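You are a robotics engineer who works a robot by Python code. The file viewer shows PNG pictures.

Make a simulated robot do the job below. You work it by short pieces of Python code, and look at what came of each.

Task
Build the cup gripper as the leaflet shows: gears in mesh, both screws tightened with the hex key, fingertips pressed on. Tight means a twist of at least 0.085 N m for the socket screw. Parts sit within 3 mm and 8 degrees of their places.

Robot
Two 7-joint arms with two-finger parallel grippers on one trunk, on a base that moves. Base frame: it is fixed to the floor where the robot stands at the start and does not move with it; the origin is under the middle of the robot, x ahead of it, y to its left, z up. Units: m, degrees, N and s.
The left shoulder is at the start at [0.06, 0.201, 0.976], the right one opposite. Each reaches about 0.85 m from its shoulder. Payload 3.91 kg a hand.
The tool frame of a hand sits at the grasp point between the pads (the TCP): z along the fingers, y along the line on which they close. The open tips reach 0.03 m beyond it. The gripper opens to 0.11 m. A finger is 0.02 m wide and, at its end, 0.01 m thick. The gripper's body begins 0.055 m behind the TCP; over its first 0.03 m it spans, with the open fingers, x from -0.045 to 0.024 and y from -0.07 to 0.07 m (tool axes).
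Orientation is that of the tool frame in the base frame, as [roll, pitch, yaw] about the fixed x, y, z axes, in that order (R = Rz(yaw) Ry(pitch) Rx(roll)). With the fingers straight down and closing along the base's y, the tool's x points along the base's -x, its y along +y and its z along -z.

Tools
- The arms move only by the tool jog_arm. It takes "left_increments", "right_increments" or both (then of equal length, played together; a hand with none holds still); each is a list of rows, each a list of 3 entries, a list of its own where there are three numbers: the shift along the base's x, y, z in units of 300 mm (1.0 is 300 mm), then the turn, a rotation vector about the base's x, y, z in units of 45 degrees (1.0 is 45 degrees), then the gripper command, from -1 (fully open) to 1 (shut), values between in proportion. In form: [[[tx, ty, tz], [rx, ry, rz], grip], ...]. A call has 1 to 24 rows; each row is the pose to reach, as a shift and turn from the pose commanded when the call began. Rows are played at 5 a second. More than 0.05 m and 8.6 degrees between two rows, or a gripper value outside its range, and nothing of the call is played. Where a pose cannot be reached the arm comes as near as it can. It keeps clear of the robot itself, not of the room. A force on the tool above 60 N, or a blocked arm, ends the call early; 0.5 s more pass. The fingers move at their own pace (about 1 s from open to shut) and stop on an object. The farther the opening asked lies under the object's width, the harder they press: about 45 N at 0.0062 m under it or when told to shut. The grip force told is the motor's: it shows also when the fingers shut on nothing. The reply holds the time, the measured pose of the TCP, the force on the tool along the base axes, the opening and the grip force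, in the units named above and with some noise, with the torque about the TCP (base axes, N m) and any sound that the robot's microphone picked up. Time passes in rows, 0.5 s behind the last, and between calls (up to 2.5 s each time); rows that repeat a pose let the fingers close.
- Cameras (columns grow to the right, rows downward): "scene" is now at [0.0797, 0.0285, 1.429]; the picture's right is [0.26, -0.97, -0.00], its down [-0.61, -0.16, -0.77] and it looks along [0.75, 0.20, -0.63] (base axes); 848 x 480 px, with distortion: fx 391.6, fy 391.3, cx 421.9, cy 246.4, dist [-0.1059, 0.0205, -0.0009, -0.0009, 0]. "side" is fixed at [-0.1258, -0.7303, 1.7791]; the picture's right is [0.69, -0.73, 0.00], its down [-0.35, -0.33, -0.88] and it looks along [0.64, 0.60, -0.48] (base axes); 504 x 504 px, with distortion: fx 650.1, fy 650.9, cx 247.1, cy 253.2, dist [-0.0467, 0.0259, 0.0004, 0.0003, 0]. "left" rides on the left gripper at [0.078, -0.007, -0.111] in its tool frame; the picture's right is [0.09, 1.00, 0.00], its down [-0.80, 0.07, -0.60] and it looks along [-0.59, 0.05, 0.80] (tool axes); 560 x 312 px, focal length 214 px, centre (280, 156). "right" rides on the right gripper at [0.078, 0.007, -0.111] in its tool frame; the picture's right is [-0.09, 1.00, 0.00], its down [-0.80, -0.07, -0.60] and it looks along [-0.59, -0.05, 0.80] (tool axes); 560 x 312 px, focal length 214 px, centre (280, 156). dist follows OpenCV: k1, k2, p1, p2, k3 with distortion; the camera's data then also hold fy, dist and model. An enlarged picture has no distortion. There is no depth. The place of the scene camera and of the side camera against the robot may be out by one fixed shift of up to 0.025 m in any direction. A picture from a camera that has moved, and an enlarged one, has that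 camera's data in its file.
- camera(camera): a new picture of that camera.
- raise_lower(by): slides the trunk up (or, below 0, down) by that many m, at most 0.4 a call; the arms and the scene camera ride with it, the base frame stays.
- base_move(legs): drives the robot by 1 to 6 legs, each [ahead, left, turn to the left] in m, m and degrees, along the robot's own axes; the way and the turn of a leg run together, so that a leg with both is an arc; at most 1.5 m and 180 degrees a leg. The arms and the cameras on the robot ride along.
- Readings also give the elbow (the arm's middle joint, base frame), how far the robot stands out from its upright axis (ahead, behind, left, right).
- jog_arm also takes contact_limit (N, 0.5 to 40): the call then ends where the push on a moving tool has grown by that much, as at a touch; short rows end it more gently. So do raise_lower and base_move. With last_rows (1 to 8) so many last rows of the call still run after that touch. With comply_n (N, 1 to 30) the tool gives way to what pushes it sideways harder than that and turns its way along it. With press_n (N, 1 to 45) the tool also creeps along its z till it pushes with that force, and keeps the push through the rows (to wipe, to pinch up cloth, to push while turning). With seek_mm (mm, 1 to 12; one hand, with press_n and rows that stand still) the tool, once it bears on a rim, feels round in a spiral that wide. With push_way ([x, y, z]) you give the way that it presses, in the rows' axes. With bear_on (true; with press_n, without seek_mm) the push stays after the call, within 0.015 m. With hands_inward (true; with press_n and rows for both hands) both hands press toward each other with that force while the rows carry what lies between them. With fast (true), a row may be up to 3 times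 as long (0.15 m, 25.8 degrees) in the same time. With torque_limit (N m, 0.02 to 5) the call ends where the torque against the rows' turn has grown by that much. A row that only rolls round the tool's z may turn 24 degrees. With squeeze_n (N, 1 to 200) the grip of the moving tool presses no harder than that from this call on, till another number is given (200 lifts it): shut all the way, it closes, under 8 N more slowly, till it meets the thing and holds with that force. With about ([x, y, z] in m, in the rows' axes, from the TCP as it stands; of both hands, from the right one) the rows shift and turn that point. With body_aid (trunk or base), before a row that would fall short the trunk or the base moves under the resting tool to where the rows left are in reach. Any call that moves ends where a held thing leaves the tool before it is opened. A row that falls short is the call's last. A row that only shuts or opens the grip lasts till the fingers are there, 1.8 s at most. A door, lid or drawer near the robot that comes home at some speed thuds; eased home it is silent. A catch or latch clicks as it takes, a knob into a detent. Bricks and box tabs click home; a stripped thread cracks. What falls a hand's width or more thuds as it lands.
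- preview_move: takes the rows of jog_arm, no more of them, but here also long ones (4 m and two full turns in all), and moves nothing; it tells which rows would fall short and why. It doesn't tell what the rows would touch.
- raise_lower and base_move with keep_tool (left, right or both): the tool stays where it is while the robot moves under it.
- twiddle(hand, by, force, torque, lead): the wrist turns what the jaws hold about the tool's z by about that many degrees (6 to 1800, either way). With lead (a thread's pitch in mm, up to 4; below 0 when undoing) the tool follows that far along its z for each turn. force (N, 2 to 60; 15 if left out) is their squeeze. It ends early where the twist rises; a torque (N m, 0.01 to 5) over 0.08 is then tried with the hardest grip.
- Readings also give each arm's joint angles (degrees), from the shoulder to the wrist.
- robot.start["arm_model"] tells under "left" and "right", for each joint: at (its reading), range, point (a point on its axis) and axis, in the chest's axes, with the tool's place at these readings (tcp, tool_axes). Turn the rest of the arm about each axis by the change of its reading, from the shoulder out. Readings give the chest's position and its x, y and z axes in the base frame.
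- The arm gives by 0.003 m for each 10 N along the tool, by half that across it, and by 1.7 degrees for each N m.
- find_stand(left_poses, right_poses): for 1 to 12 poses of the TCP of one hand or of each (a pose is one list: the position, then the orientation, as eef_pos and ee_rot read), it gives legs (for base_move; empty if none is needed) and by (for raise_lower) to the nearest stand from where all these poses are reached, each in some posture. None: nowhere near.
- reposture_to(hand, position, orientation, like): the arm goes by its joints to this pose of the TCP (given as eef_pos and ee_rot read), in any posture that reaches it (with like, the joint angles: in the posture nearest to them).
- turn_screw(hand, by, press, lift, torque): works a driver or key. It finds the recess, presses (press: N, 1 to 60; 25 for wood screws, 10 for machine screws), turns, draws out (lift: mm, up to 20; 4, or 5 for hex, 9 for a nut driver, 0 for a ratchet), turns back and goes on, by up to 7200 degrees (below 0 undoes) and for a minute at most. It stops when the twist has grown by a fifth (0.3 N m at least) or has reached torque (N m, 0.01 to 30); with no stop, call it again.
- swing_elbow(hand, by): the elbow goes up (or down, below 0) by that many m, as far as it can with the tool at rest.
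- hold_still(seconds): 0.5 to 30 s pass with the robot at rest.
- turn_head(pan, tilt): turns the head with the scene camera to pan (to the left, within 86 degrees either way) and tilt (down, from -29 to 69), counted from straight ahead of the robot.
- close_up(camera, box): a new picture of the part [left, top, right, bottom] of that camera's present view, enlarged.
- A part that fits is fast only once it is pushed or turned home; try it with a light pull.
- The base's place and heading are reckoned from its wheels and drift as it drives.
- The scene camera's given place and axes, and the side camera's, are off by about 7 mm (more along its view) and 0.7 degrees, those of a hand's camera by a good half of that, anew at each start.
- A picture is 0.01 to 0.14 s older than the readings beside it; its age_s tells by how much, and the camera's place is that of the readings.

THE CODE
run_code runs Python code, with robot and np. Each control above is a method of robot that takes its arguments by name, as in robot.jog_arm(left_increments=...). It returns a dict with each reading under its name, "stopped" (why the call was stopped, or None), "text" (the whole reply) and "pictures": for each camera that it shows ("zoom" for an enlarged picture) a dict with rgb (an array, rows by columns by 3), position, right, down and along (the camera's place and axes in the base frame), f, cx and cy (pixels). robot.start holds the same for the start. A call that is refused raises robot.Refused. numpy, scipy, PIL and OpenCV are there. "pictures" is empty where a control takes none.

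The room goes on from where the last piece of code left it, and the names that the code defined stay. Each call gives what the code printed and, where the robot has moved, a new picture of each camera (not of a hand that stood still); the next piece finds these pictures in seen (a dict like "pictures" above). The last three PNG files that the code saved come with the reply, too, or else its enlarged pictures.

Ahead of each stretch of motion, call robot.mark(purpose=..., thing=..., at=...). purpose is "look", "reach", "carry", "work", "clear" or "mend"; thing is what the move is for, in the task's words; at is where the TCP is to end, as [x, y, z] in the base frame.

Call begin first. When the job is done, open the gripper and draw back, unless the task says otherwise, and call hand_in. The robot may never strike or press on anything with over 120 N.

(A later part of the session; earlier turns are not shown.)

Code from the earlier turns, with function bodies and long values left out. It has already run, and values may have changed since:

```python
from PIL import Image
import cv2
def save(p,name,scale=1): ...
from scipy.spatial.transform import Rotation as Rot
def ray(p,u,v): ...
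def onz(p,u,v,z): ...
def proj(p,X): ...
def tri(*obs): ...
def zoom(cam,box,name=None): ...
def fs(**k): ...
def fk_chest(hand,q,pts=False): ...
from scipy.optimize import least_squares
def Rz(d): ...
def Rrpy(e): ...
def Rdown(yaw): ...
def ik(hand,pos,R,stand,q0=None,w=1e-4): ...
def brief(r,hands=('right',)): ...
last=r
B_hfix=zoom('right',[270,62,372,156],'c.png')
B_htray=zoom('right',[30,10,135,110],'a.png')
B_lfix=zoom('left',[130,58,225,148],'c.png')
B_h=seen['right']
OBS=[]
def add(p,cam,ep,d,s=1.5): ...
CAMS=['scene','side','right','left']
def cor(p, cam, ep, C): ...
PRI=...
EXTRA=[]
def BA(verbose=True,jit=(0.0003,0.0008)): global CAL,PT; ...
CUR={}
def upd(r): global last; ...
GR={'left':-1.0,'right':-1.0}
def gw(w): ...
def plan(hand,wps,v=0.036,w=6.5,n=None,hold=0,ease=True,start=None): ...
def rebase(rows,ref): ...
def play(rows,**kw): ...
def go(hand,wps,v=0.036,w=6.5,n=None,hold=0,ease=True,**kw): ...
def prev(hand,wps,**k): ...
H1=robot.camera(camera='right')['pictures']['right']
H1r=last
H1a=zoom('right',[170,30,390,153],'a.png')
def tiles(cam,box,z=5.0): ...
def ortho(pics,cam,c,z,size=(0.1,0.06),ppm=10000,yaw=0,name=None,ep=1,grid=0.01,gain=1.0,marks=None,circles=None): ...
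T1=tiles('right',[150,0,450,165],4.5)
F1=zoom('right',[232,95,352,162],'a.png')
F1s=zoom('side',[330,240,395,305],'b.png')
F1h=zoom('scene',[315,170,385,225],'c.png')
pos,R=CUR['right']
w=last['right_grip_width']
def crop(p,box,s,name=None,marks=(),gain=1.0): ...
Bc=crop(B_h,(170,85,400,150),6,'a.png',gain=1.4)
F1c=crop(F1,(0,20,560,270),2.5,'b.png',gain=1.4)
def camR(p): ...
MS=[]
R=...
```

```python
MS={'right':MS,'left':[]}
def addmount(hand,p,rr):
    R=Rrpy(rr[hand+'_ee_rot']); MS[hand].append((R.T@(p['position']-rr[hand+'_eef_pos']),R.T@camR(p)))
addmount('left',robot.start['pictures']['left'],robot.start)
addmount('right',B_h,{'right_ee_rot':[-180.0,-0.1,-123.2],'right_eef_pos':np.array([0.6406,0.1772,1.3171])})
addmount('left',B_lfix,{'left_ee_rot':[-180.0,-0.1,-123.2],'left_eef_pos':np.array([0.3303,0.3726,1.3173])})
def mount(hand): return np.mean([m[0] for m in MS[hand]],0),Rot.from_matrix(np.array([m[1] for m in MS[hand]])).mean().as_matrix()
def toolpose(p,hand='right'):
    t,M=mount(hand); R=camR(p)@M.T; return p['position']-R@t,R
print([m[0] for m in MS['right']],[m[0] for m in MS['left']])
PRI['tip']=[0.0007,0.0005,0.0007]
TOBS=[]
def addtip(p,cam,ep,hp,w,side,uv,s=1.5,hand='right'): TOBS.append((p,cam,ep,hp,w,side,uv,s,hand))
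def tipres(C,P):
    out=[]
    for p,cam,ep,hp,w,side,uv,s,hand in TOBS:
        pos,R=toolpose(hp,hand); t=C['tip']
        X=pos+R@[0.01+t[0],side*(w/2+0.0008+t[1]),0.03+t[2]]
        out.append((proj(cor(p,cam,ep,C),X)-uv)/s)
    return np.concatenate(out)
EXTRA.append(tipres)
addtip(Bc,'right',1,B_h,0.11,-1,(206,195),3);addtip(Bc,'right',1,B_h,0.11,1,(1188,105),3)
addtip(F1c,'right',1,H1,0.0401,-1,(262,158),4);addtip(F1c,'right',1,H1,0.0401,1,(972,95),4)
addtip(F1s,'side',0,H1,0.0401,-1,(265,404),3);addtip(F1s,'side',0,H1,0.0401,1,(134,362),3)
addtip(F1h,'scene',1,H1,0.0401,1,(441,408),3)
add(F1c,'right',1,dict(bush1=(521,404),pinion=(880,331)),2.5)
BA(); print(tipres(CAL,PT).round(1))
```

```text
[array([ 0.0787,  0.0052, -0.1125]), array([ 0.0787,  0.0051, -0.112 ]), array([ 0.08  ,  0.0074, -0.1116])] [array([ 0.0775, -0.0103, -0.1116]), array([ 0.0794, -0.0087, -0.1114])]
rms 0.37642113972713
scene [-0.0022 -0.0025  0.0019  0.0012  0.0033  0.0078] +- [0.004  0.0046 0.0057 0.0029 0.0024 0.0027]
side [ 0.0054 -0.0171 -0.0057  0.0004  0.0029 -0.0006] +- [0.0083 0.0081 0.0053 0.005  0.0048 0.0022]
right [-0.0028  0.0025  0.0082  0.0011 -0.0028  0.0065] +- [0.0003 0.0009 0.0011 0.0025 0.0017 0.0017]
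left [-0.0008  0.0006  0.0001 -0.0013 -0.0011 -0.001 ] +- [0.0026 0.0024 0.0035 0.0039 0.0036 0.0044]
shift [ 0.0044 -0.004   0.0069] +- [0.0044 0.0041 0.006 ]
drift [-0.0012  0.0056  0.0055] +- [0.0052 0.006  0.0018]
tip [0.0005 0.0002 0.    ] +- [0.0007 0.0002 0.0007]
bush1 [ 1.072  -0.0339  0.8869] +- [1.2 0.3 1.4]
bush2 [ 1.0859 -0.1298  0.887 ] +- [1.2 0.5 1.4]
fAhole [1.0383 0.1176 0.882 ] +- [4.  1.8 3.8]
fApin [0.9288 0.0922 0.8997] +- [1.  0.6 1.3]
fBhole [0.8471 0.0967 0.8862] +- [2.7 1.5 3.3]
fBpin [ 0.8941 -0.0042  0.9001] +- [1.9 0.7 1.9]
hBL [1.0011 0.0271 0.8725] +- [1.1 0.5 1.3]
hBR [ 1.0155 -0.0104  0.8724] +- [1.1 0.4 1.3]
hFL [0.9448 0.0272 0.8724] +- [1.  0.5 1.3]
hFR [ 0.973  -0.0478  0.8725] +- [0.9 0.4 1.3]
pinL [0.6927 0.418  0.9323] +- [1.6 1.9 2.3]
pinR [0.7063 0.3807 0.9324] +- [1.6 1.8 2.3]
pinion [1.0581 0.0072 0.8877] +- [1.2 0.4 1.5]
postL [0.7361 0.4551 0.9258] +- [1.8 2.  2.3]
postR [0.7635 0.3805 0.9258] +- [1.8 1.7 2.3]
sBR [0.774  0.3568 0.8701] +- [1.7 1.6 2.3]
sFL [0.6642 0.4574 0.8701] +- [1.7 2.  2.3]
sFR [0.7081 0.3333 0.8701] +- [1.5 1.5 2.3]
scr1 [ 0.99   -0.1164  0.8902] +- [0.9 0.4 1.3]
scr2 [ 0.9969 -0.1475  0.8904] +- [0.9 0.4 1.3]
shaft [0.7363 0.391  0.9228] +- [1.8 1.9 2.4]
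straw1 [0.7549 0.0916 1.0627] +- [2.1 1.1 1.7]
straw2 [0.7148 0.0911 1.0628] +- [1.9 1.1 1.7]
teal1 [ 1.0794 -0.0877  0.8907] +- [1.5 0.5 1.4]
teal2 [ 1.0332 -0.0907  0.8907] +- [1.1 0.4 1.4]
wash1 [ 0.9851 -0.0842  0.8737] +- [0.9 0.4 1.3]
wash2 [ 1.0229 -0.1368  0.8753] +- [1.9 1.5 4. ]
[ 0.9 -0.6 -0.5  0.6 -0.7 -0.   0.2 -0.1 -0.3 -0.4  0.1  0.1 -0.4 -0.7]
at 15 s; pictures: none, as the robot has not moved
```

```python
SM=[]
def addmount(hand,p,rr): SM.append((hand,np.array(p['position'],float),camR(p),np.array(rr[hand+'_eef_pos'],float),Rrpy(rr[hand+'_ee_rot'])))
addmount('right',H1,H1r); addmount('right',robot.start['pictures']['right'],robot.start); addmount('left',robot.start['pictures']['left'],robot.start)
addmount('right',B_h,{'right_ee_rot':[-180.0,-0.1,-123.2],'right_eef_pos':[0.64055,0.1772,1.3171]})
addmount('left',B_lfix,{'left_ee_rot':[-180.0,-0.1,-123.2],'left_eef_pos':[0.33025,0.37265,1.3173]})
def fitmount(show=True):
    global MT,BIAS
    MR={h:Rot.from_matrix(np.array([s[4].T@s[2] for s in SM if s[0]==h])).mean().as_matrix() for h in('right','left')}
    def f(x):
        t={'right':x[:3],'left':x[3:6]}
        return np.concatenate([(s[1]-s[2]@MR[s[0]].T@t[s[0]]-x[6:]-s[3])/0.0003 for s in SM]+[(x[:3]-[.078,.007,-.111])/.0003,(x[3:6]-[.078,-.007,-.111])/.0003])
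    s=least_squares(f,np.zeros(9),x_scale=.001); x=s.x
    MT={'right':(x[:3],MR['right']),'left':(x[3:6],MR['left'])}; BIAS=x[6:]
    if show: print(x,(s.fun[:-6]*0.3).round(2).reshape(-1,3)[-8:])
fitmount()
def mount(hand): return MT[hand]
BA(); print(tipres(CAL,PT).round(1))
```

```text
[ 0.078   0.0075 -0.1112  0.0774 -0.0076 -0.1108 -0.0004 -0.0024  0.0008] [[ 0.09 -0.02  0.55]
 [-0.28 -0.25  0.03]
 [ 0.46 -0.33  0.12]
 [-0.57  0.62 -0.4 ]
 [ 0.29 -0.03 -0.3 ]]
rms 0.3806094087071244
scene [-0.0019 -0.0028  0.0024  0.0011  0.0044  0.0087] +- [0.004  0.0046 0.0058 0.0029 0.0024 0.0027]
side [ 0.0059 -0.0164 -0.0045  0.0007  0.0028  0.0002] +- [0.0083 0.008  0.0053 0.005  0.0048 0.0023]
right [-0.0047  0.0024  0.0072  0.0022 -0.0021  0.008 ] +- [0.0003 0.0009 0.001  0.0025 0.0017 0.0017]
left [-0.0014  0.0002 -0.0006 -0.0006 -0.0026 -0.0007] +- [0.0027 0.0024 0.0035 0.0039 0.0037 0.0044]
shift [ 0.0039 -0.0039  0.0071] +- [0.0044 0.0041 0.0061]
drift [-0.0003  0.0051  0.0055] +- [0.0052 0.006  0.0018]
tip [0.0004 0.0002 0.    ] +- [0.0007 0.0002 0.0007]
bush1 [ 1.0708 -0.0357  0.8881] +- [1.2 0.3 1.4]
bush2 [ 1.0845 -0.1314  0.8881] +- [1.2 0.5 1.4]
fAhole [1.0372 0.1155 0.8834] +- [4.  1.8 3.8]
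fApin [0.9281 0.0904 0.9009] +- [1.  0.6 1.3]
fBhole [0.8468 0.0951 0.8872] +- [2.7 1.5 3.3]
fBpin [ 0.8935 -0.0057  0.9011] +- [1.9 0.7 1.9]
hBL [1.0002 0.0253 0.8737] +- [1.1 0.5 1.3]
hBR [ 1.0145 -0.0121  0.8737] +- [1.1 0.4 1.3]
hFL [0.9439 0.0255 0.8736] +- [1.  0.5 1.3]
hFR [ 0.972  -0.0494  0.8737] +- [0.9 0.4 1.3]
pinL [0.693  0.4159 0.9334] +- [1.6 1.9 2.3]
pinR [0.7065 0.3786 0.9334] +- [1.6 1.8 2.3]
pinion [1.057  0.0054 0.8889] +- [1.2 0.4 1.5]
postL [0.7364 0.4529 0.9269] +- [1.8 2.  2.3]
postR [0.7636 0.3783 0.9269] +- [1.7 1.7 2.3]
sBR [0.774  0.3546 0.8713] +- [1.7 1.6 2.3]
sFL [0.6645 0.4552 0.8713] +- [1.7 2.  2.3]
sFR [0.7082 0.3313 0.8713] +- [1.5 1.5 2.3]
scr1 [ 0.989  -0.1179  0.8914] +- [0.9 0.4 1.3]
scr2 [ 0.9958 -0.1489  0.8915] +- [0.9 0.4 1.3]
shaft [0.7364 0.3889 0.9239] +- [1.8 1.9 2.4]
straw1 [0.7546 0.09   1.0635] +- [2.1 1.1 1.7]
straw2 [0.7146 0.0896 1.0636] +- [1.9 1.1 1.7]
teal1 [ 1.0782 -0.0893  0.8919] +- [1.4 0.5 1.4]
teal2 [ 1.0321 -0.0923  0.8919] +- [1.1 0.4 1.3]
wash1 [ 0.9841 -0.0857  0.8749] +- [0.9 0.4 1.3]
wash2 [ 1.0216 -0.1381  0.8767] +- [1.9 1.5 3.9]
[ 0.8 -0.3 -0.5  0.3 -0.6  0.1  0.2 -0.2 -0.2 -0.4  0.2  0.1 -0.2 -0.7]
at 15 s; pictures: none, as the robot has not moved
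```

```python
def upd(r):
    global last
    last=r
    for h in ('left','right'):
        if h+'_eef_pos' in r:
            CUR[h]=(np.array(r[h+'_eef_pos'],float)+BIAS,Rrpy(r[h+'_ee_rot']))
    return r
def snap(hand='right'):
    p=robot.camera(camera=hand)['pictures'][hand]
    addmount(hand,p,last)
    pos,R=toolpose(p,hand); d=pos-CUR[hand][0]
    print('tool',pos,Rot.from_matrix(R).as_euler('xyz',degrees=True).round(2),'cam-reading mm',(d*1000).round(1))
    CUR[hand]=((pos+CUR[hand][0])/2,R)
    return p
upd(last)
def fwd(y): return Rz(y)@np.array([1.,0,0])
def lft(y): return Rz(y)@np.array([0,1.,0])
UP=np.array([0,0,1.])
t=PT['bush1']+0.003*fwd(11)
r=go('right',[(t+[-0.02,0,0.09],Rdown(11),gw(0.025)),(t+[0,0,0.048],Rdown(11),gw(0.019))],v=0.028)
H2=snap()
H2a=zoom('right',[222,50,342,117],'a.png')
H2b=zoom('right',[130,0,430,167],'b.png')
H2s=zoom('side',[335,270,420,355],'c.png')
print({n:proj(cor(H2a,'right',1,CAL),PT[n]).round(1) for n in ['bush1']},{n:proj(cor(H2b,'right',1,CAL),PT[n]).round(1) for n in ['bush1','pinion','teal1','teal2','bush2','hBR','hBL']})
```

```text
>> right joints allow a turn about the tool's z of: [180.0, -180.0]
t=17.5 stopped=None
 right pos [ 1.0725 -0.0325  0.9355] rot [179.9, 0.0, -169.2] F [-0.6, 0.1, -0.3] M [-0.02, 0.0, 0.03] w 0.0193 gf 0.0
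   q [39.9, 50.8, -13.4, 39.0, -3.1, 75.9, -0.8]
tool [ 1.0742 -0.0342  0.9364] [-179.98    0.03 -169.26] cam-reading mm [2.1 0.7 0.1]
{'bush1': array([288.4, 272.2])} {'bush1': array([287.1, 202.4]), 'pinion': array([393.3, 179.7]), 'teal1': array([155.2, 211.9]), 'teal2': array([133.9,  86.9]), 'bush2': array([ 57.3, 213.4]), 'hBR': array([366.9,  46.7]), 'hBL': array([481.9,  10.7])}
at 18 s; pictures: scene, right, side, a.png, b.png, c.png
```

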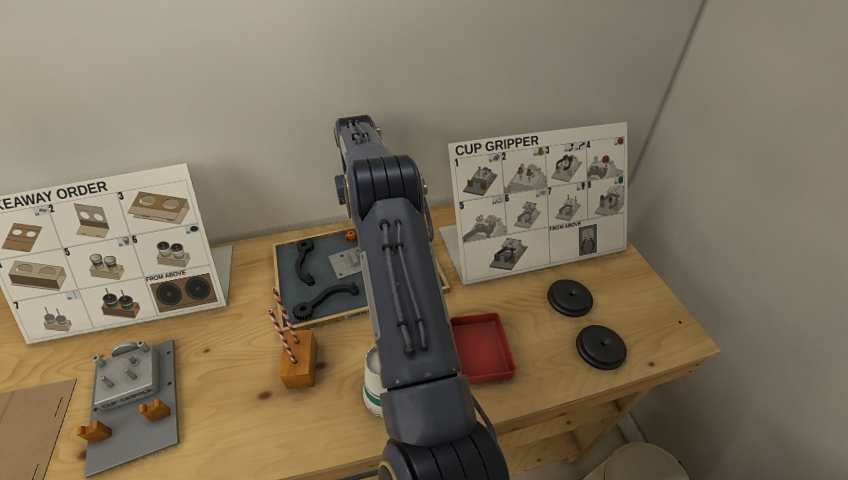

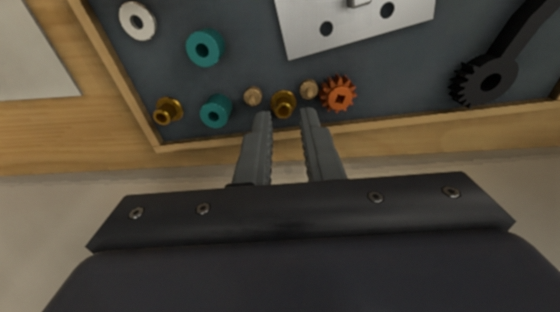

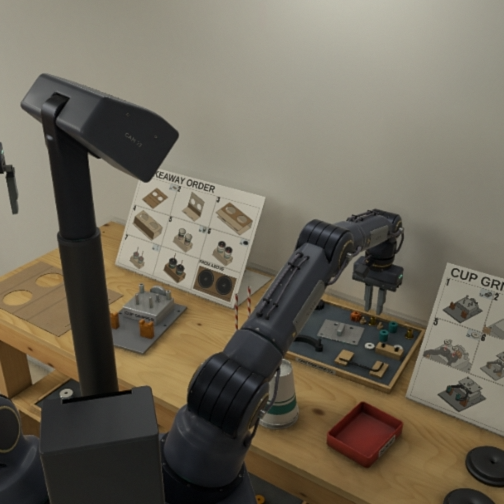

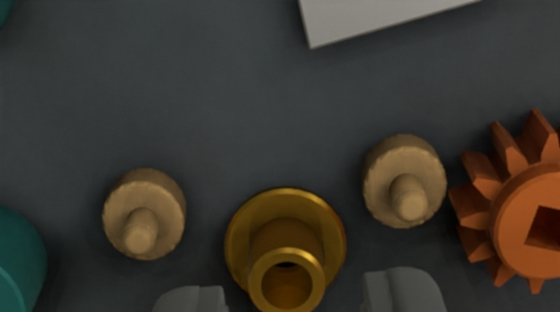

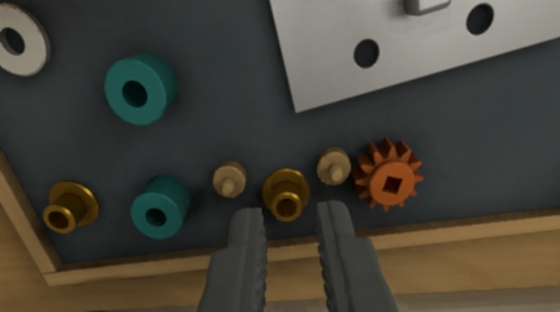

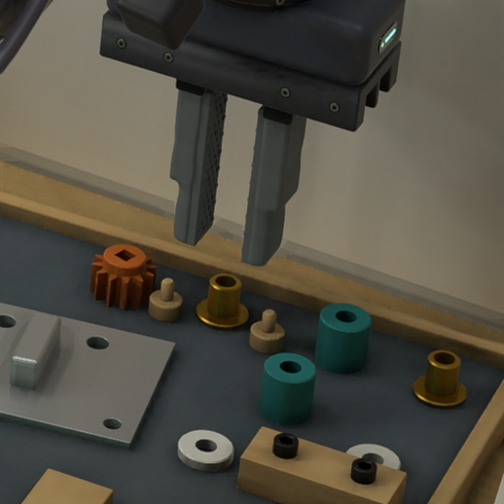

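```python
add(H2a,'right',1,dict(bush1=(287,286)),2)
add(H2b,'right',1,dict(pinion=(393,185),teal1=(155,216),teal2=(134,94),bush2=(58,219),hBR=(366,53),hBL=(480,18),wash2=(12,42)),1.0)
addtip(H2a,'right',1,H2,0.0192,-1,(222,286),2);addtip(H2a,'right',1,H2,0.0192,1,(364,272),2)
add(H2s,'side',0,dict(pinion=(125,255),bush1=(226,281),teal1=(345,316),teal2=(290,366),bush2=(443,358),wash1=(206,445),scr1=(286,440),scr2=(363,465),hFR=(112,424),hBR=(98,343),wash2=(373,459)),2)
addtip(H2s,'side',0,H2,0.0192,-1,(243,261),3);addtip(H2s,'side',0,H2,0.0192,1,(195,245),3)
def key(p): return tuple(np.round(p['position'],4))
def rdpose(p):
    for s in SM:
        if np.linalg.norm(s[1]-p['position'])<1e-6: return s
    return None
print([rdpose(o) is not None for o in (B_h,B_hfix,B_htray,H1,H1a,F1c,H2a,B_lfix)])
ALPHA=0
_cor0=cor
def basepose(p,hand):
    s=rdpose(p); o=np.array(p['position'],float); R=camR(p)
    if s is not None and ALPHA:
        t,M=MT[hand]; o=(1-ALPHA)*o+ALPHA*(s[3]+R@M.T@t)
    return o,R
def cor(p,cam,ep,C):
    if cam in('right','left'):
        p=dict(p); p['position']=basepose(p,cam)[0]
    return _cor0(p,cam,ep,C)
def toolpose(p,hand='right'):
    t,M=mount(hand); o,Rc=basepose(p,hand); R=Rc@M.T; return o-R@t,R
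for ALPHA in (0,0.5,1):
    BA(False)
    e=np.concatenate([(proj(cor(o[0],o[1],o[2],CAL),PT[o[3]])-o[4:6])/o[6] for o in OBS if o[3] in PT])
    print(ALPHA,'chi2',(e**2).sum().round(1),(tipres(CAL,PT)**2).sum().round(1),CAL['right'],PT['bush1'])
for s in SM:
    t,M=MT[s[0]]; print(s[0],s[3],((s[1]-s[2]@M.T@t-s[3])*1000).round(1),np.degrees(Rot.from_matrix(s[2]@M.T@s[4].T).as_rotvec()).round(2))
```

```text
[True, True, True, True, True, True, True, True]
0 chi2 41.8 6.6 [-0.0046  0.0003  0.0061 -0.0079 -0.0046  0.0139] [ 1.0728 -0.0359  0.8869]
0.5 chi2 29.0 3.9 [-0.0045  0.0013  0.0073 -0.0045 -0.0044  0.0126] [ 1.0727 -0.0347  0.8868]
1 chi2 31.0 2.5 [-0.0045  0.0022  0.0084 -0.0011 -0.0039  0.0113] [ 1.0723 -0.0336  0.8867]
right [ 0.9909 -0.0309  1.0385] [-0.3 -2.4  1.3] [-0.01  0.    0.07]
right [ 0.4088 -0.1769  1.2158] [-0.7 -2.6  0.8] [-0.06 -0.01 -0.01]
left [0.4033 0.1899 1.2175] [ 0.  -2.7  0.9] [ 0.   -0.05  0.01]
right [0.6405 0.1772 1.3171] [-1.  -1.7  0.4] [ 0.03  0.06 -0.06]
left [0.3302 0.3726 1.3173] [-0.2 -2.4  0.5] [-0.05  0.03 -0.01]
right [ 1.0725 -0.0325  0.9355] [ 1.7 -1.7  0.9] [-0.12 -0.05 -0.06]
at 18 s; pictures: none, as the robot has not moved
```

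```python
r=robot.camera(camera='right'); print(r['text'],r['taken'],r['pictures']['right']['position'],H2['position'])
r=upd(robot.hold_still(seconds=0.5)); brief(r); print(r['chest position'],r['robot x, y, heading'])
p=robot.camera(camera='right')['pictures']['right']; print(p['position'],p['along'],H2['along'])
H3a=zoom('right',[222,50,342,117],'a.png')
```

```text
taken  [ 0.9961 -0.0413  1.0475] [ 0.9961 -0.0413  1.0475]
t=18.0 stopped=None
 right pos [ 1.0727 -0.0329  0.9356] rot [179.9, 0.0, -169.2] F [-0.6, 0.1, 0.7] M [0.0, -0.01, 0.04] w 0.0193 gf 0.1
   q [40.0, 50.9, -13.4, 38.8, -3.1, 76.1, -0.9]
[0.2688, -0.0665, 1.0749] [0.2685, -0.0685, 56.7]
[ 0.9964 -0.0417  1.0477] [ 0.5914  0.0592 -0.8043] [ 0.5921  0.0593 -0.8037]
at 18 s; pictures: scene, side, a.png
```

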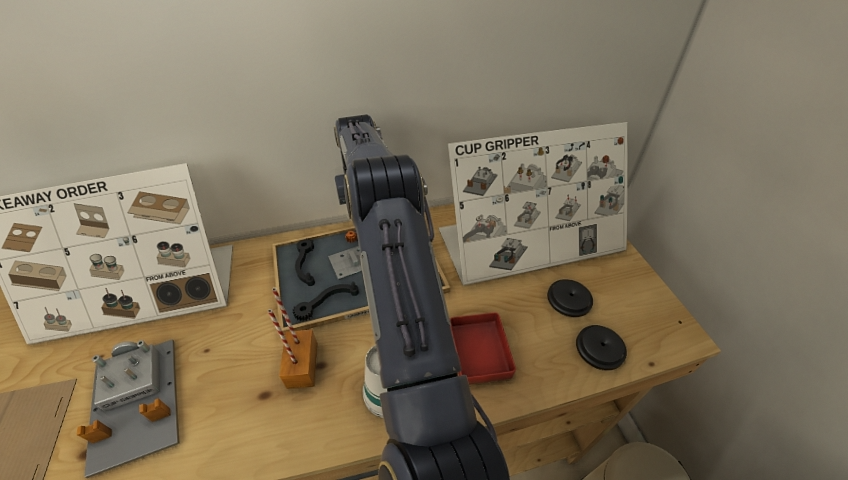

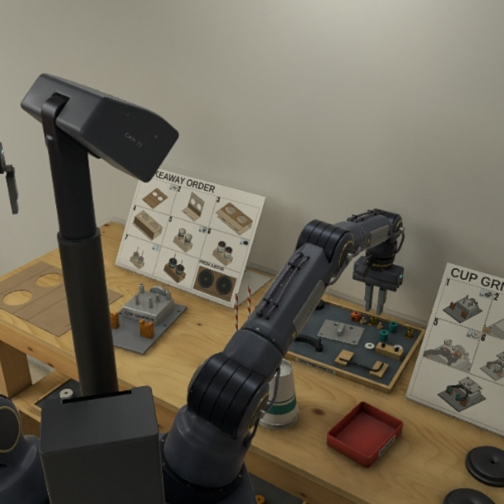

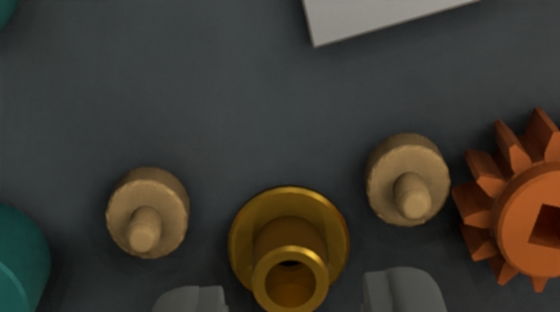

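```python
ALPHA=0.5; addmount('right',p,last); BA(False)
BIAS=np.zeros(3)
def upd(r):
    global last
    last=r
    for h in ('left','right'):
        if h+'_eef_pos' in r: CUR[h]=(np.array(r[h+'_eef_pos'],float)+OFF[h],Rrpy(r[h+'_ee_rot']))
    return r
OFF={'left':np.zeros(3),'right':np.zeros(3)}
def snap(hand='right'):
    p=robot.camera(camera=hand)['pictures'][hand]
    if rdpose(p) is None: addmount(hand,p,last)
    pos,R=toolpose(p,hand); OFF[hand]=pos-np.array(last[hand+'_eef_pos']); CUR[hand]=(pos,R)
    print('tool',pos,Rot.from_matrix(R).as_euler('xyz',degrees=True).round(2),'off mm',(OFF[hand]*1000).round(1))
    return p
def at(p,u,v,z,cam='right',ep=1): return onz(cor(p,cam,ep,CAL),u,v,z)
def intool(X,hand='right'): return CUR[hand][1].T@(np.asarray(X)-CUR[hand][0])
H3=snap(); b=at(H3a,290,284,PT['bush1'][2]); print(b,PT['bush1'],intool(b))
ZB=PT['bush1'][2]
t=b+0.003*fwd(11); t[2]=ZB-0.008+0.03
r=go('right',[(t,Rdown(11),gw(0.019))],v=0.012,hold=1,contact_limit=6)
H4=snap(); H4a=zoom('right',[232,80,342,141],'a.png'); H4s=zoom('side',[360,300,410,350],'b.png')
```

```text
tool [ 1.0735 -0.0338  0.936 ] [-179.99   -0.02 -169.27] off mm [ 0.8 -0.9  0.4]
[ 1.0728 -0.0347  0.8868] [ 1.0727 -0.0347  0.8868] [ 0.0009 -0.0007  0.0492]
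  >> right joints allow a turn about the tool's z of: [180.0, -180.0]
t=20.3 stopped=None
 right pos [ 1.0739 -0.0345  0.9103] rot [179.9, 0.0, -169.2] F [0.1, 0.2, 0.4] M [-0.03, 0.01, 0.04] w 0.0193 gf 0.1
   q [40.7, 52.8, -13.3, 39.7, -2.9, 73.2, -1.0]
tool [ 1.0733 -0.0353  0.9112] [ 179.97    0.02 -169.19] off mm [-0.6 -0.8  0.9]
at 20 s; pictures: scene, right, side, a.png, b.png
```

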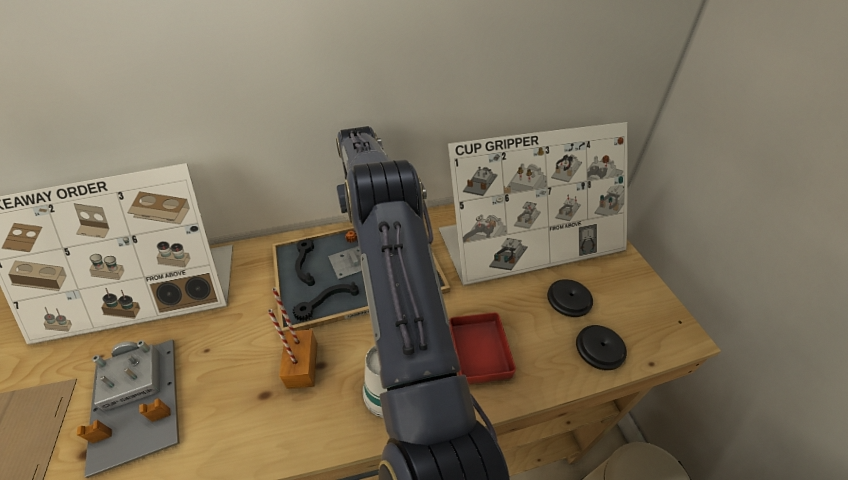

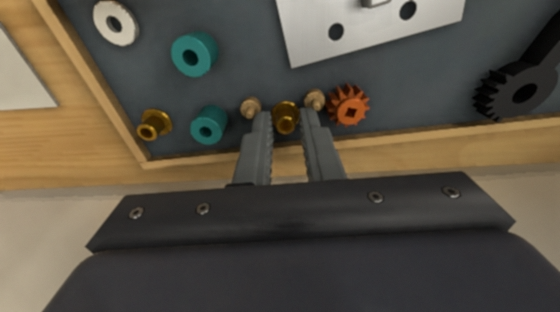

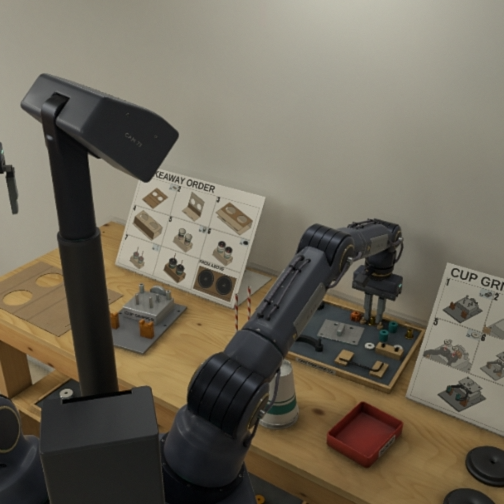

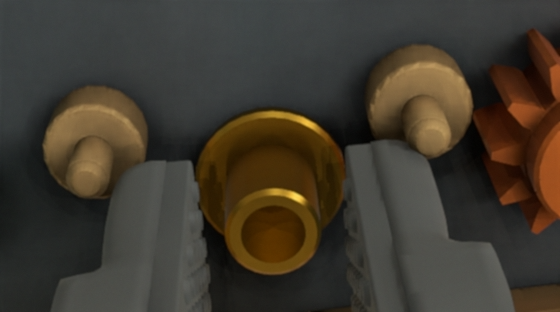

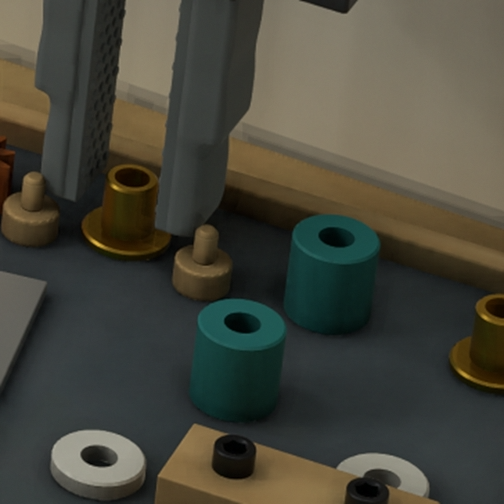

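```python
for ALPHA in (0,1):
    print(ALPHA,at(H2a,287,286,ZB),at(H3a,290,284,ZB),at(H4a,273,233,ZB),at(F1c,521,404,ZB))
ALPHA=0.5
for s in SM:
    t,M=MT[s[0]]; print(s[0],s[3],((s[1]-s[2]@M.T@t-s[3])*1000).round(1),np.degrees(Rot.from_matrix(s[2]@M.T@s[4].T).as_rotvec()).round(2))
print(intool(at(H4a,273,233,ZB)))
print(last['text'])
```

```text
0 [ 1.074  -0.0356  0.8868] [ 1.0738 -0.0355  0.8868] [ 1.0716 -0.0364  0.8868] [ 1.0728 -0.0359  0.8868]
1 [ 1.0719 -0.0339  0.8868] [ 1.0717 -0.0338  0.8868] [ 1.072  -0.035   0.8868] [ 1.0724 -0.0335  0.8868]
right [ 0.9909 -0.0309  1.0385] [-0.3 -2.4  1.3] [-0.01  0.    0.07]
right [ 0.4088 -0.1769  1.2158] [-0.7 -2.6  0.8] [-0.06 -0.01 -0.01]
left [0.4033 0.1899 1.2175] [ 0.  -2.7  0.9] [ 0.   -0.05  0.01]
right [0.6405 0.1772 1.3171] [-1.  -1.7  0.4] [ 0.03  0.06 -0.06]
left [0.3302 0.3726 1.3173] [-0.2 -2.4  0.5] [-0.05  0.03 -0.01]
right [ 1.0725 -0.0325  0.9355] [ 1.7 -1.7  0.9] [-0.12 -0.05 -0.06]
right [ 1.0727 -0.0329  0.9356] [ 1.7 -1.7  0.9] [-0.12  0.   -0.07]
right [ 1.0739 -0.0345  0.9103] [-1.3 -1.5  1.7] [-0.06 -0.03  0.01]
[ 0.0015 -0.0002  0.0244]
t: 20.3
left_eef_pos: [0.331, 0.3724, 1.3179]
left_ee_rot: [-180.0, -0.1, -123.2]
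left_wrist_force: [0.4, -0.1, -0.4]
left_moment: [0.0, -0.03, -0.03]
left_grip_width: 0.1101
left_gripper_force: 0.0
left_joint angles: [-24.3, 13.6, 2.1, 59.9, -20.2, 114.3, 19.2]
left_elbow: [0.1026, 0.1974, 1.3949]
right_eef_pos: [1.0739, -0.0345, 0.9103]
right_ee_rot: [179.9, 0.0, -169.2]
right_wrist_force: [0.1, 0.2, 0.4]
right_moment: [-0.03, 0.01, 0.04]
right_grip_width: 0.0193
right_gripper_force: 0.1
right_joint angles: [40.7, 52.8, -13.3, 39.7, -2.9, 73.2, -1.0]
right_elbow: [0.7759, -0.088, 1.2089]
right joints allow a turn about the tool's z of: [180.0, -180.0]
trunk travel left (down, up): [-0.519, 0.071]
robot x, y, heading: [0.2685, -0.0685, 56.7]
stands out: [0.527, 0.287, 0.356, 0.712]
chest position: [0.2688, -0.0665, 1.0748]
chest axes: [[0.5472, 0.837, -0.0018], [-0.837, 0.5472, 0.001], [0.0018, 0.001, 1.0]]
head pan, tilt: [-61.9, 45.1]
stops so far: 1
at 20 s; pictures: none, as the robot has not moved
```

```python
def rel(hand,steps,**kw):
    """steps: list of (dxyz m, rotvec deg or None, grip or None)"""
    rows=[];g=GR[hand]
    for d,rv,gg in steps:
        g=g if gg is None else gg
        rows.append([(np.array(d,float)/0.3).tolist(),(np.array(rv if rv is not None else [0,0,0],float)/45).tolist(),float(g)])
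    r=play({hand:rows},**kw); brief(r,(hand,)); return r
r=rel('right',[([0,0,-0.0015],None,None),([0,0,-0.0015],None,1),([0,0,-0.0015],None,1)],squeeze_n=25)
G1=snap(); G1a=zoom('right',[232,80,342,141],'a.png')
```

```text
>> right joints allow a turn about the tool's z of: [180.0, -180.0]
t=21.6 stopped=None
 right pos [ 1.0731 -0.034   0.9079] rot [-179.9, 0.2, -168.7] F [-0.2, -0.5, 1.5] M [0.0, 0.04, 0.03] w 0.0119 gf 25.8
   q [40.7, 52.8, -13.3, 40.1, -3.1, 72.6, -1.4]
tool [ 1.0728 -0.0347  0.9087] [-179.92    0.27 -168.68] off mm [-0.3 -0.7  0.8]
at 22 s; pictures: scene, right, side, a.png
```

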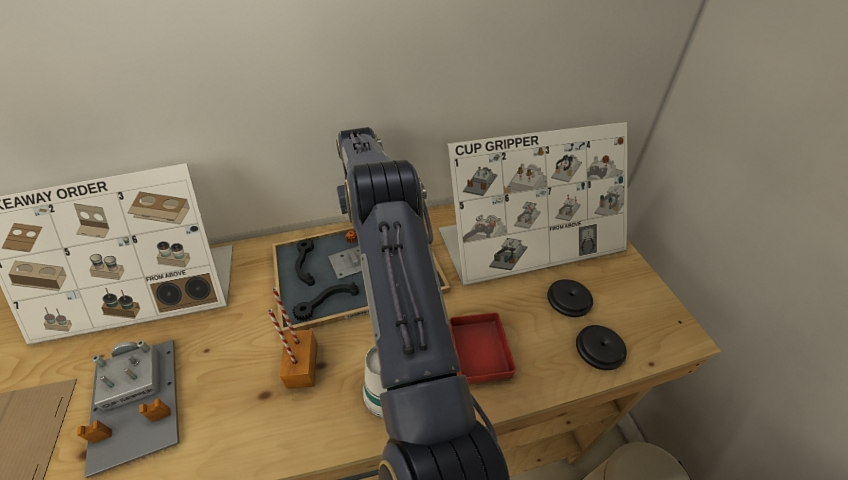

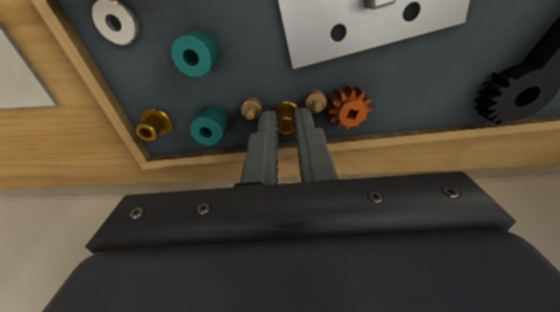

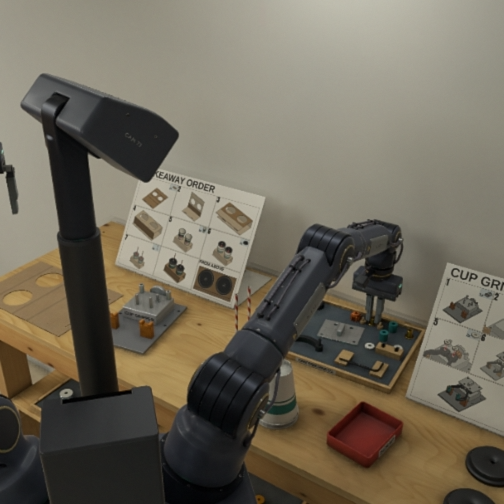

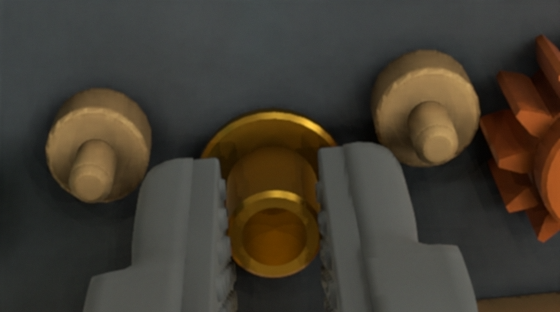

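```python
hb=intool(at(G1a,275,235,ZB)); print('bush top in tool',hb)
p0=CUR['right'][0]; pl=PT['pinL']
robot.mark(purpose='carry',thing='first bushing to the left pin',at=[float(pl[0]),float(pl[1]),0.94])
wp=[(p0+[-0.002,0,0.035],Rdown(11),None),([1.0,0.03,1.02],Rdown(13),None),([0.86,0.18,1.085],Rdown(17),None),([0.74,0.35,1.06],Rdown(20),None),([pl[0],pl[1],1.02],Rdown(20),None)]
prev('right',wp)
r=go('right',wp)
K1=snap(); K1a=zoom('right',[190,20,390,131],'a.png'); K1h=zoom('scene',[70,325,175,410],'b.png'); K1s=zoom('side',[112,245,187,320],'c.png')
for nm,p,cam,ep in [('hand',K1a,'right',1)]:
    print({n:proj(cor(p,cam,ep,CAL),PT[n]).round(1) for n in ['pinL','pinR','postL','postR','shaft','sFR','sFL','sBR']})
```

```text
bush top in tool [0.0026 0.0001 0.0218]
24 rows
every row is in reach
  >> right joints allow a turn about the tool's z of: [130.0, -230.0]
t=27.4 stopped=None
 right pos [0.6973 0.4205 1.0195] rot [179.7, -0.1, -160.2] F [-0.3, -1.0, -0.4] M [-0.03, -0.02, 0.01] w 0.0119 gf 25.4
   q [-17.6, 60.9, -8.6, 40.5, -11.8, 83.3, 51.9]
tool [0.6973 0.4195 1.0192] [ 179.71   -0.16 -160.32] off mm [-0.  -1.  -0.3]
{'pinL': array([264.2, 207.5]), 'pinR': array([145.6, 219.2]), 'postL': array([327.1, 329.9]), 'postR': array([126.5, 347.9]), 'shaft': array([164.8, 290.5]), 'sFR': array([ 49.2, 138. ]), 'sFL': array([375.2, 106.3]), 'sBR': array([ 92.5, 291.4])}
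at 27 s; pictures: scene, right, side, a.png, b.png, c.png
```

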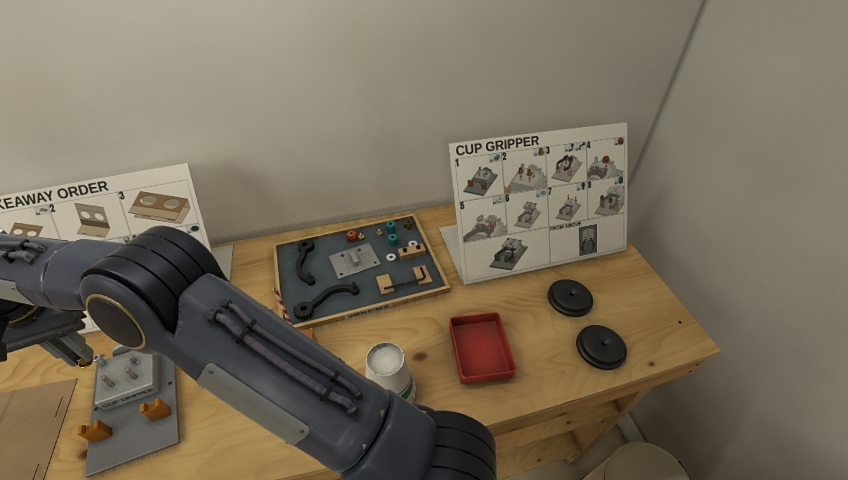

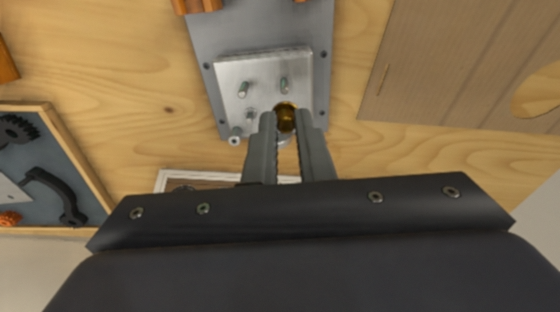

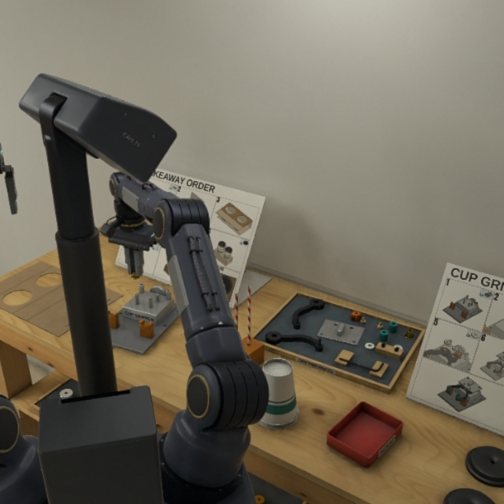

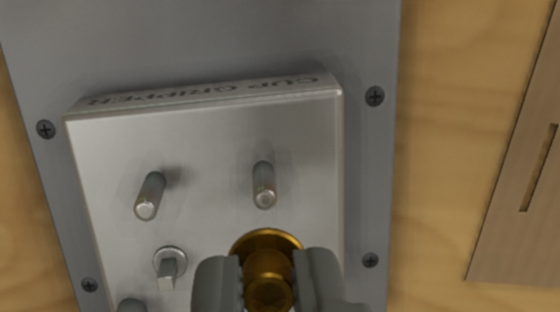

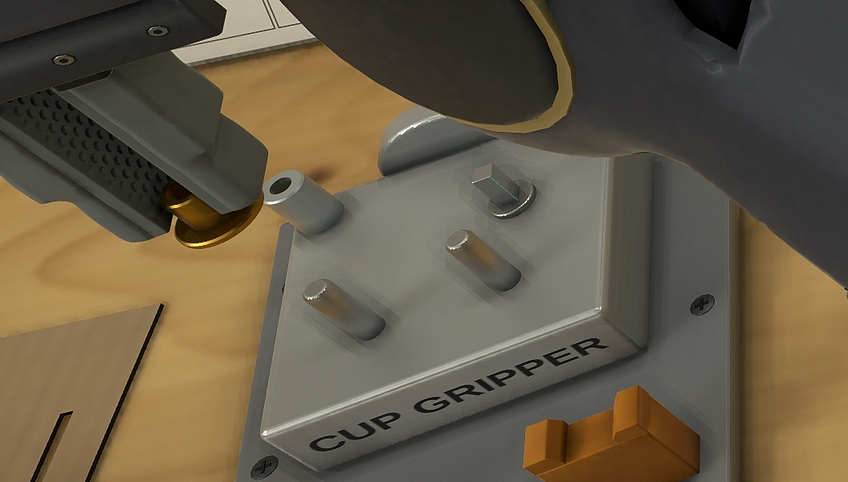

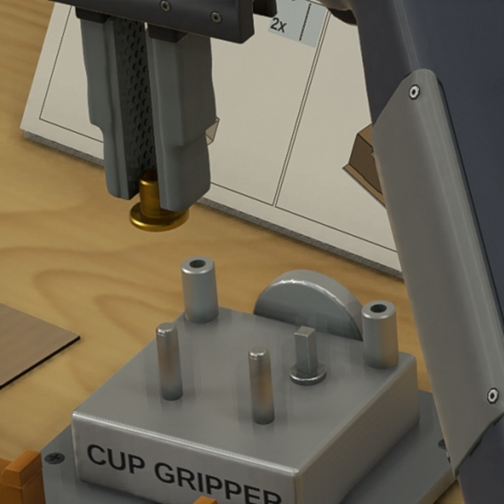

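```python
add(K1a,'right',1,dict(pinL=(265,199),pinR=(144,209),shaft=(166,283),sFR=(45,129),sFL=(374,96),sBR=(89,285),sBL=(370,260)),1.2)
add(K1h,'scene',1,dict(pinL=(315,290),pinR=(457,240),postL=(281,185),shaft=(482,173),sFR=(702,304),sFL=(263,467)))
add(K1s,'side',0,dict(pinL=(167,327),pinR=(259,352),postL=(198,263),postR=(379,308),shaft=(305,330)))
add(H4a,'right',1,dict(bush1=(273,233)),2); addtip(H4a,'right',1,H4,0.0192,-1,(191,161),2);addtip(H4a,'right',1,H4,0.0192,1,(346,146),2)
addtip(K1s,'side',0,K1,0.0119,-1,(163,209),3)
JIT={}
def basepose(p,hand):
    s=rdpose(p); o=np.array(p['position'],float); R=camR(p)
    if s is not None:
        t,M=MT[hand]; o=(1-ALPHA)*o+ALPHA*(s[3]+R@M.T@t)
    return o+JIT.get(key(p),0),R
def BA(verbose=True,sj=0.0007):
    global CAL,PT
    cnt={}
    for o in OBS: cnt[o[3]]=cnt.get(o[3],0)+1
    names=sorted(n for n in cnt if cnt[n]>1)
    X0=[PT[n] if n in PT else tri(*[(cor(o[0],o[1],o[2],CAL),o[4],o[5]) for o in OBS if o[3]==n])[0] for n in names]
    idx={n:i for i,n in enumerate(names)}
    keys=list(PRI); sz=[len(PRI[k]) for k in keys]; sig=np.concatenate([PRI[k] for k in keys]); nc=len(sig)
    JIT.clear()
    O=[o for o in OBS if o[3] in idx]
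    jk=sorted({key(o[0]) for o in O if o[1] in('right','left')}|{key(t[3]) for t in TOBS}); ji={k:i for i,k in enumerate(jk)}
    rows=[(o[0],o[1],o[2],o[4],o[5],o[6]) for o in O]+[(t[0],t[1],t[2],t[6][0],t[6][1],t[7]) for t in TOBS]
    bp=[basepose(r[0],r[1]) if r[1] in('right','left') else (np.array(r[0]['position'],float),camR(r[0])) for r in rows]
    o0=np.array([b[0] for b in bp]); R0=np.array([b[1] for b in bp]); ci=np.array([CAMS.index(r[1]) for r in rows]); ep=np.array([r[2] for r in rows])
    jj=np.array([ji[key(r[0])] if r[1] in('right','left') else -1 for r in rows])
    xy=np.array([[(r[3]-r[0]['cx'])/r[0]['f'],(r[4]-r[0]['cy'])/r[0]['f']] for r in rows]); wt=np.array([r[0]['f']/r[5] for r in rows])[:,None]
    pi=np.array([idx[o[3]] for o in O]); tp=[toolpose(t[3],t[8]) for t in TOBS]; tpo=np.array([a[0] for a in tp]); tpR=np.array([a[1] for a in tp]); tj=np.array([ji[key(t[3])] for t in TOBS]); tw=np.array([t[4] for t in TOBS]); ts=np.array([t[5] for t in TOBS])
    nj=len(jk)*3
    def unp(x):
        C={};i=0
        for k,s in zip(keys,sz): C[k]=x[i:i+s]; i+=s
        return C,x[nc:nc+nj].reshape(-1,3),x[nc+nj:].reshape(-1,3)
    def f(x):
        C,J,X=unp(x); cc=np.array([C[c] for c in CAMS]); J=np.vstack([J,np.zeros(3)])
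        o=o0+J[jj]+np.einsum('nij,nj->ni',R0,cc[ci,:3]); R=R0@Rot.from_rotvec(cc[:,3:6]).as_matrix()[ci]
        o=o+(ci==0)[:,None]*np.where(ep[:,None]==1,Rz(56.7)@C['shift'],C['shift'])
        D=Rz(np.degrees(C['drift'][2])); m=ep==0; o[m]=o[m]@D.T+np.r_[C['drift'][:2],0]; R[m]=D@R[m]
        t=C['tip']; loc=np.c_[np.full(len(tw),0.01+t[0]),ts*(tw/2+0.0008+t[1]),np.full(len(tw),0.03+t[2])]
        Y=np.vstack([X[pi],tpo+J[tj]+np.einsum('nij,nj->ni',tpR,loc)])
        Z=np.einsum('nji,nj->ni',R,Y-o)
        return np.concatenate([((Z[:,:2]/Z[:,2:]-xy)*wt).ravel(),x[:nc]/sig,x[nc:nc+nj]/sj,EXTRA[0](C,dict(zip(names,X)))])
    s=least_squares(f,np.r_[np.concatenate([CAL[k] for k in keys]),np.zeros(nj),np.ravel(X0)],x_scale=0.001,loss='soft_l1',f_scale=2)
    CAL,J,X=unp(s.x); PT=dict(zip(names,X)); JIT.update(dict(zip(jk,J)))
    Cs,_,Xs=unp(np.sqrt(np.diag(np.linalg.inv(s.jac.T@s.jac))))
    e=s.fun[:2*len(rows)].reshape(-1,2); print('rms',np.sqrt(np.mean(e**2)).round(2),'right',CAL['right'],Cs['right'],'tip',CAL['tip'])
    for i,ee in enumerate(e):
        if np.linalg.norm(ee)>2.5: print('  big',rows[i][1:5],O[i][3] if i<len(O) else 'tip',ee.round(1))
    if verbose:
        for n in (names if verbose is True else verbose): print(n,PT[n],'+-',(Xs[idx[n]]*1000).round(1))
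        print((J*1000).round(1).tolist())
Y_t1=zoom('scene',[335,213,430,266],'a.png'); Y_t2=zoom('scene',[365,250,445,300],'b.png'); Y_t3=zoom('scene',[272,232,368,325]); zoom('scene',[458,195,545,240],'c.png')
BA()
```

```text
rms 0.35 right [-0.0048  0.0023  0.0073  0.0007 -0.002   0.0084] [0.0003 0.0008 0.0009 0.0019 0.0016 0.0015] tip [0.0003 0.0001 0.    ]
bush1 [ 1.0722 -0.0348  0.8869] +- [0.9 0.5 1.2]
bush2 [ 1.086  -0.1307  0.8869] +- [1.  0.6 1.2]
fAhole [1.0381 0.1167 0.8825] +- [3.9 1.8 3.7]
fApin [0.929  0.0917 0.8998] +- [0.9 0.6 1.2]
fBhole [0.8473 0.0963 0.8863] +- [2.7 1.5 3.3]
fBpin [ 0.8942 -0.0046  0.9002] +- [1.9 0.7 1.8]
hBL [1.0014 0.0264 0.8725] +- [0.9 0.5 1.1]
hBR [ 1.0155 -0.0111  0.8725] +- [0.9 0.5 1.1]
hFL [0.9449 0.0266 0.8725] +- [0.9 0.6 1.1]
hFR [ 0.973  -0.0484  0.8725] +- [0.9 0.5 1.1]
pinL [0.694  0.4189 0.9317] +- [1.  0.8 1.3]
pinR [0.7072 0.3811 0.9318] +- [0.9 0.7 1.3]
pinion [1.0582 0.0065 0.8879] +- [1.  0.5 1.3]
postL [0.7374 0.4555 0.9253] +- [1.2 1.1 1.4]
postR [0.7645 0.3806 0.9253] +- [1.2 1.  1.4]
sBL [0.7301 0.4804 0.8709] +- [1.4 1.2 2.1]
sBR [0.7744 0.3564 0.8704] +- [1.  0.7 1.3]
sFL [0.6645 0.4572 0.8704] +- [1.  0.9 1.3]
sFR [0.7085 0.3329 0.8704] +- [0.9 0.7 1.3]
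scr1 [ 0.99   -0.1171  0.8903] +- [0.9 0.6 1.2]
scr2 [ 0.9968 -0.1481  0.8905] +- [0.9 0.6 1.2]
shaft [0.7376 0.392  0.9219] +- [1.  0.8 1.3]
straw1 [0.7554 0.0916 1.0627] +- [2.  0.9 1.6]
straw2 [0.7153 0.0912 1.0628] +- [1.8 1.  1.6]
teal1 [ 1.079  -0.0885  0.891 ] +- [1.  0.6 1.2]
teal2 [ 1.0332 -0.0914  0.891 ] +- [0.9 0.5 1.2]
wash1 [ 0.9851 -0.0849  0.8739] +- [0.9 0.6 1.2]
wash2 [ 1.0236 -0.1382  0.8736] +- [0.9 0.7 1.3]
[[0.1, -0.0, 0.0], [-0.6, -0.2, 0.1], [0.4, -0.3, -0.0], [0.3, -0.2, 0.2], [0.1, 0.8, 0.1], [-0.4, 0.0, -0.6]]
at 27 s; pictures: a.png, b.png, c.png
```

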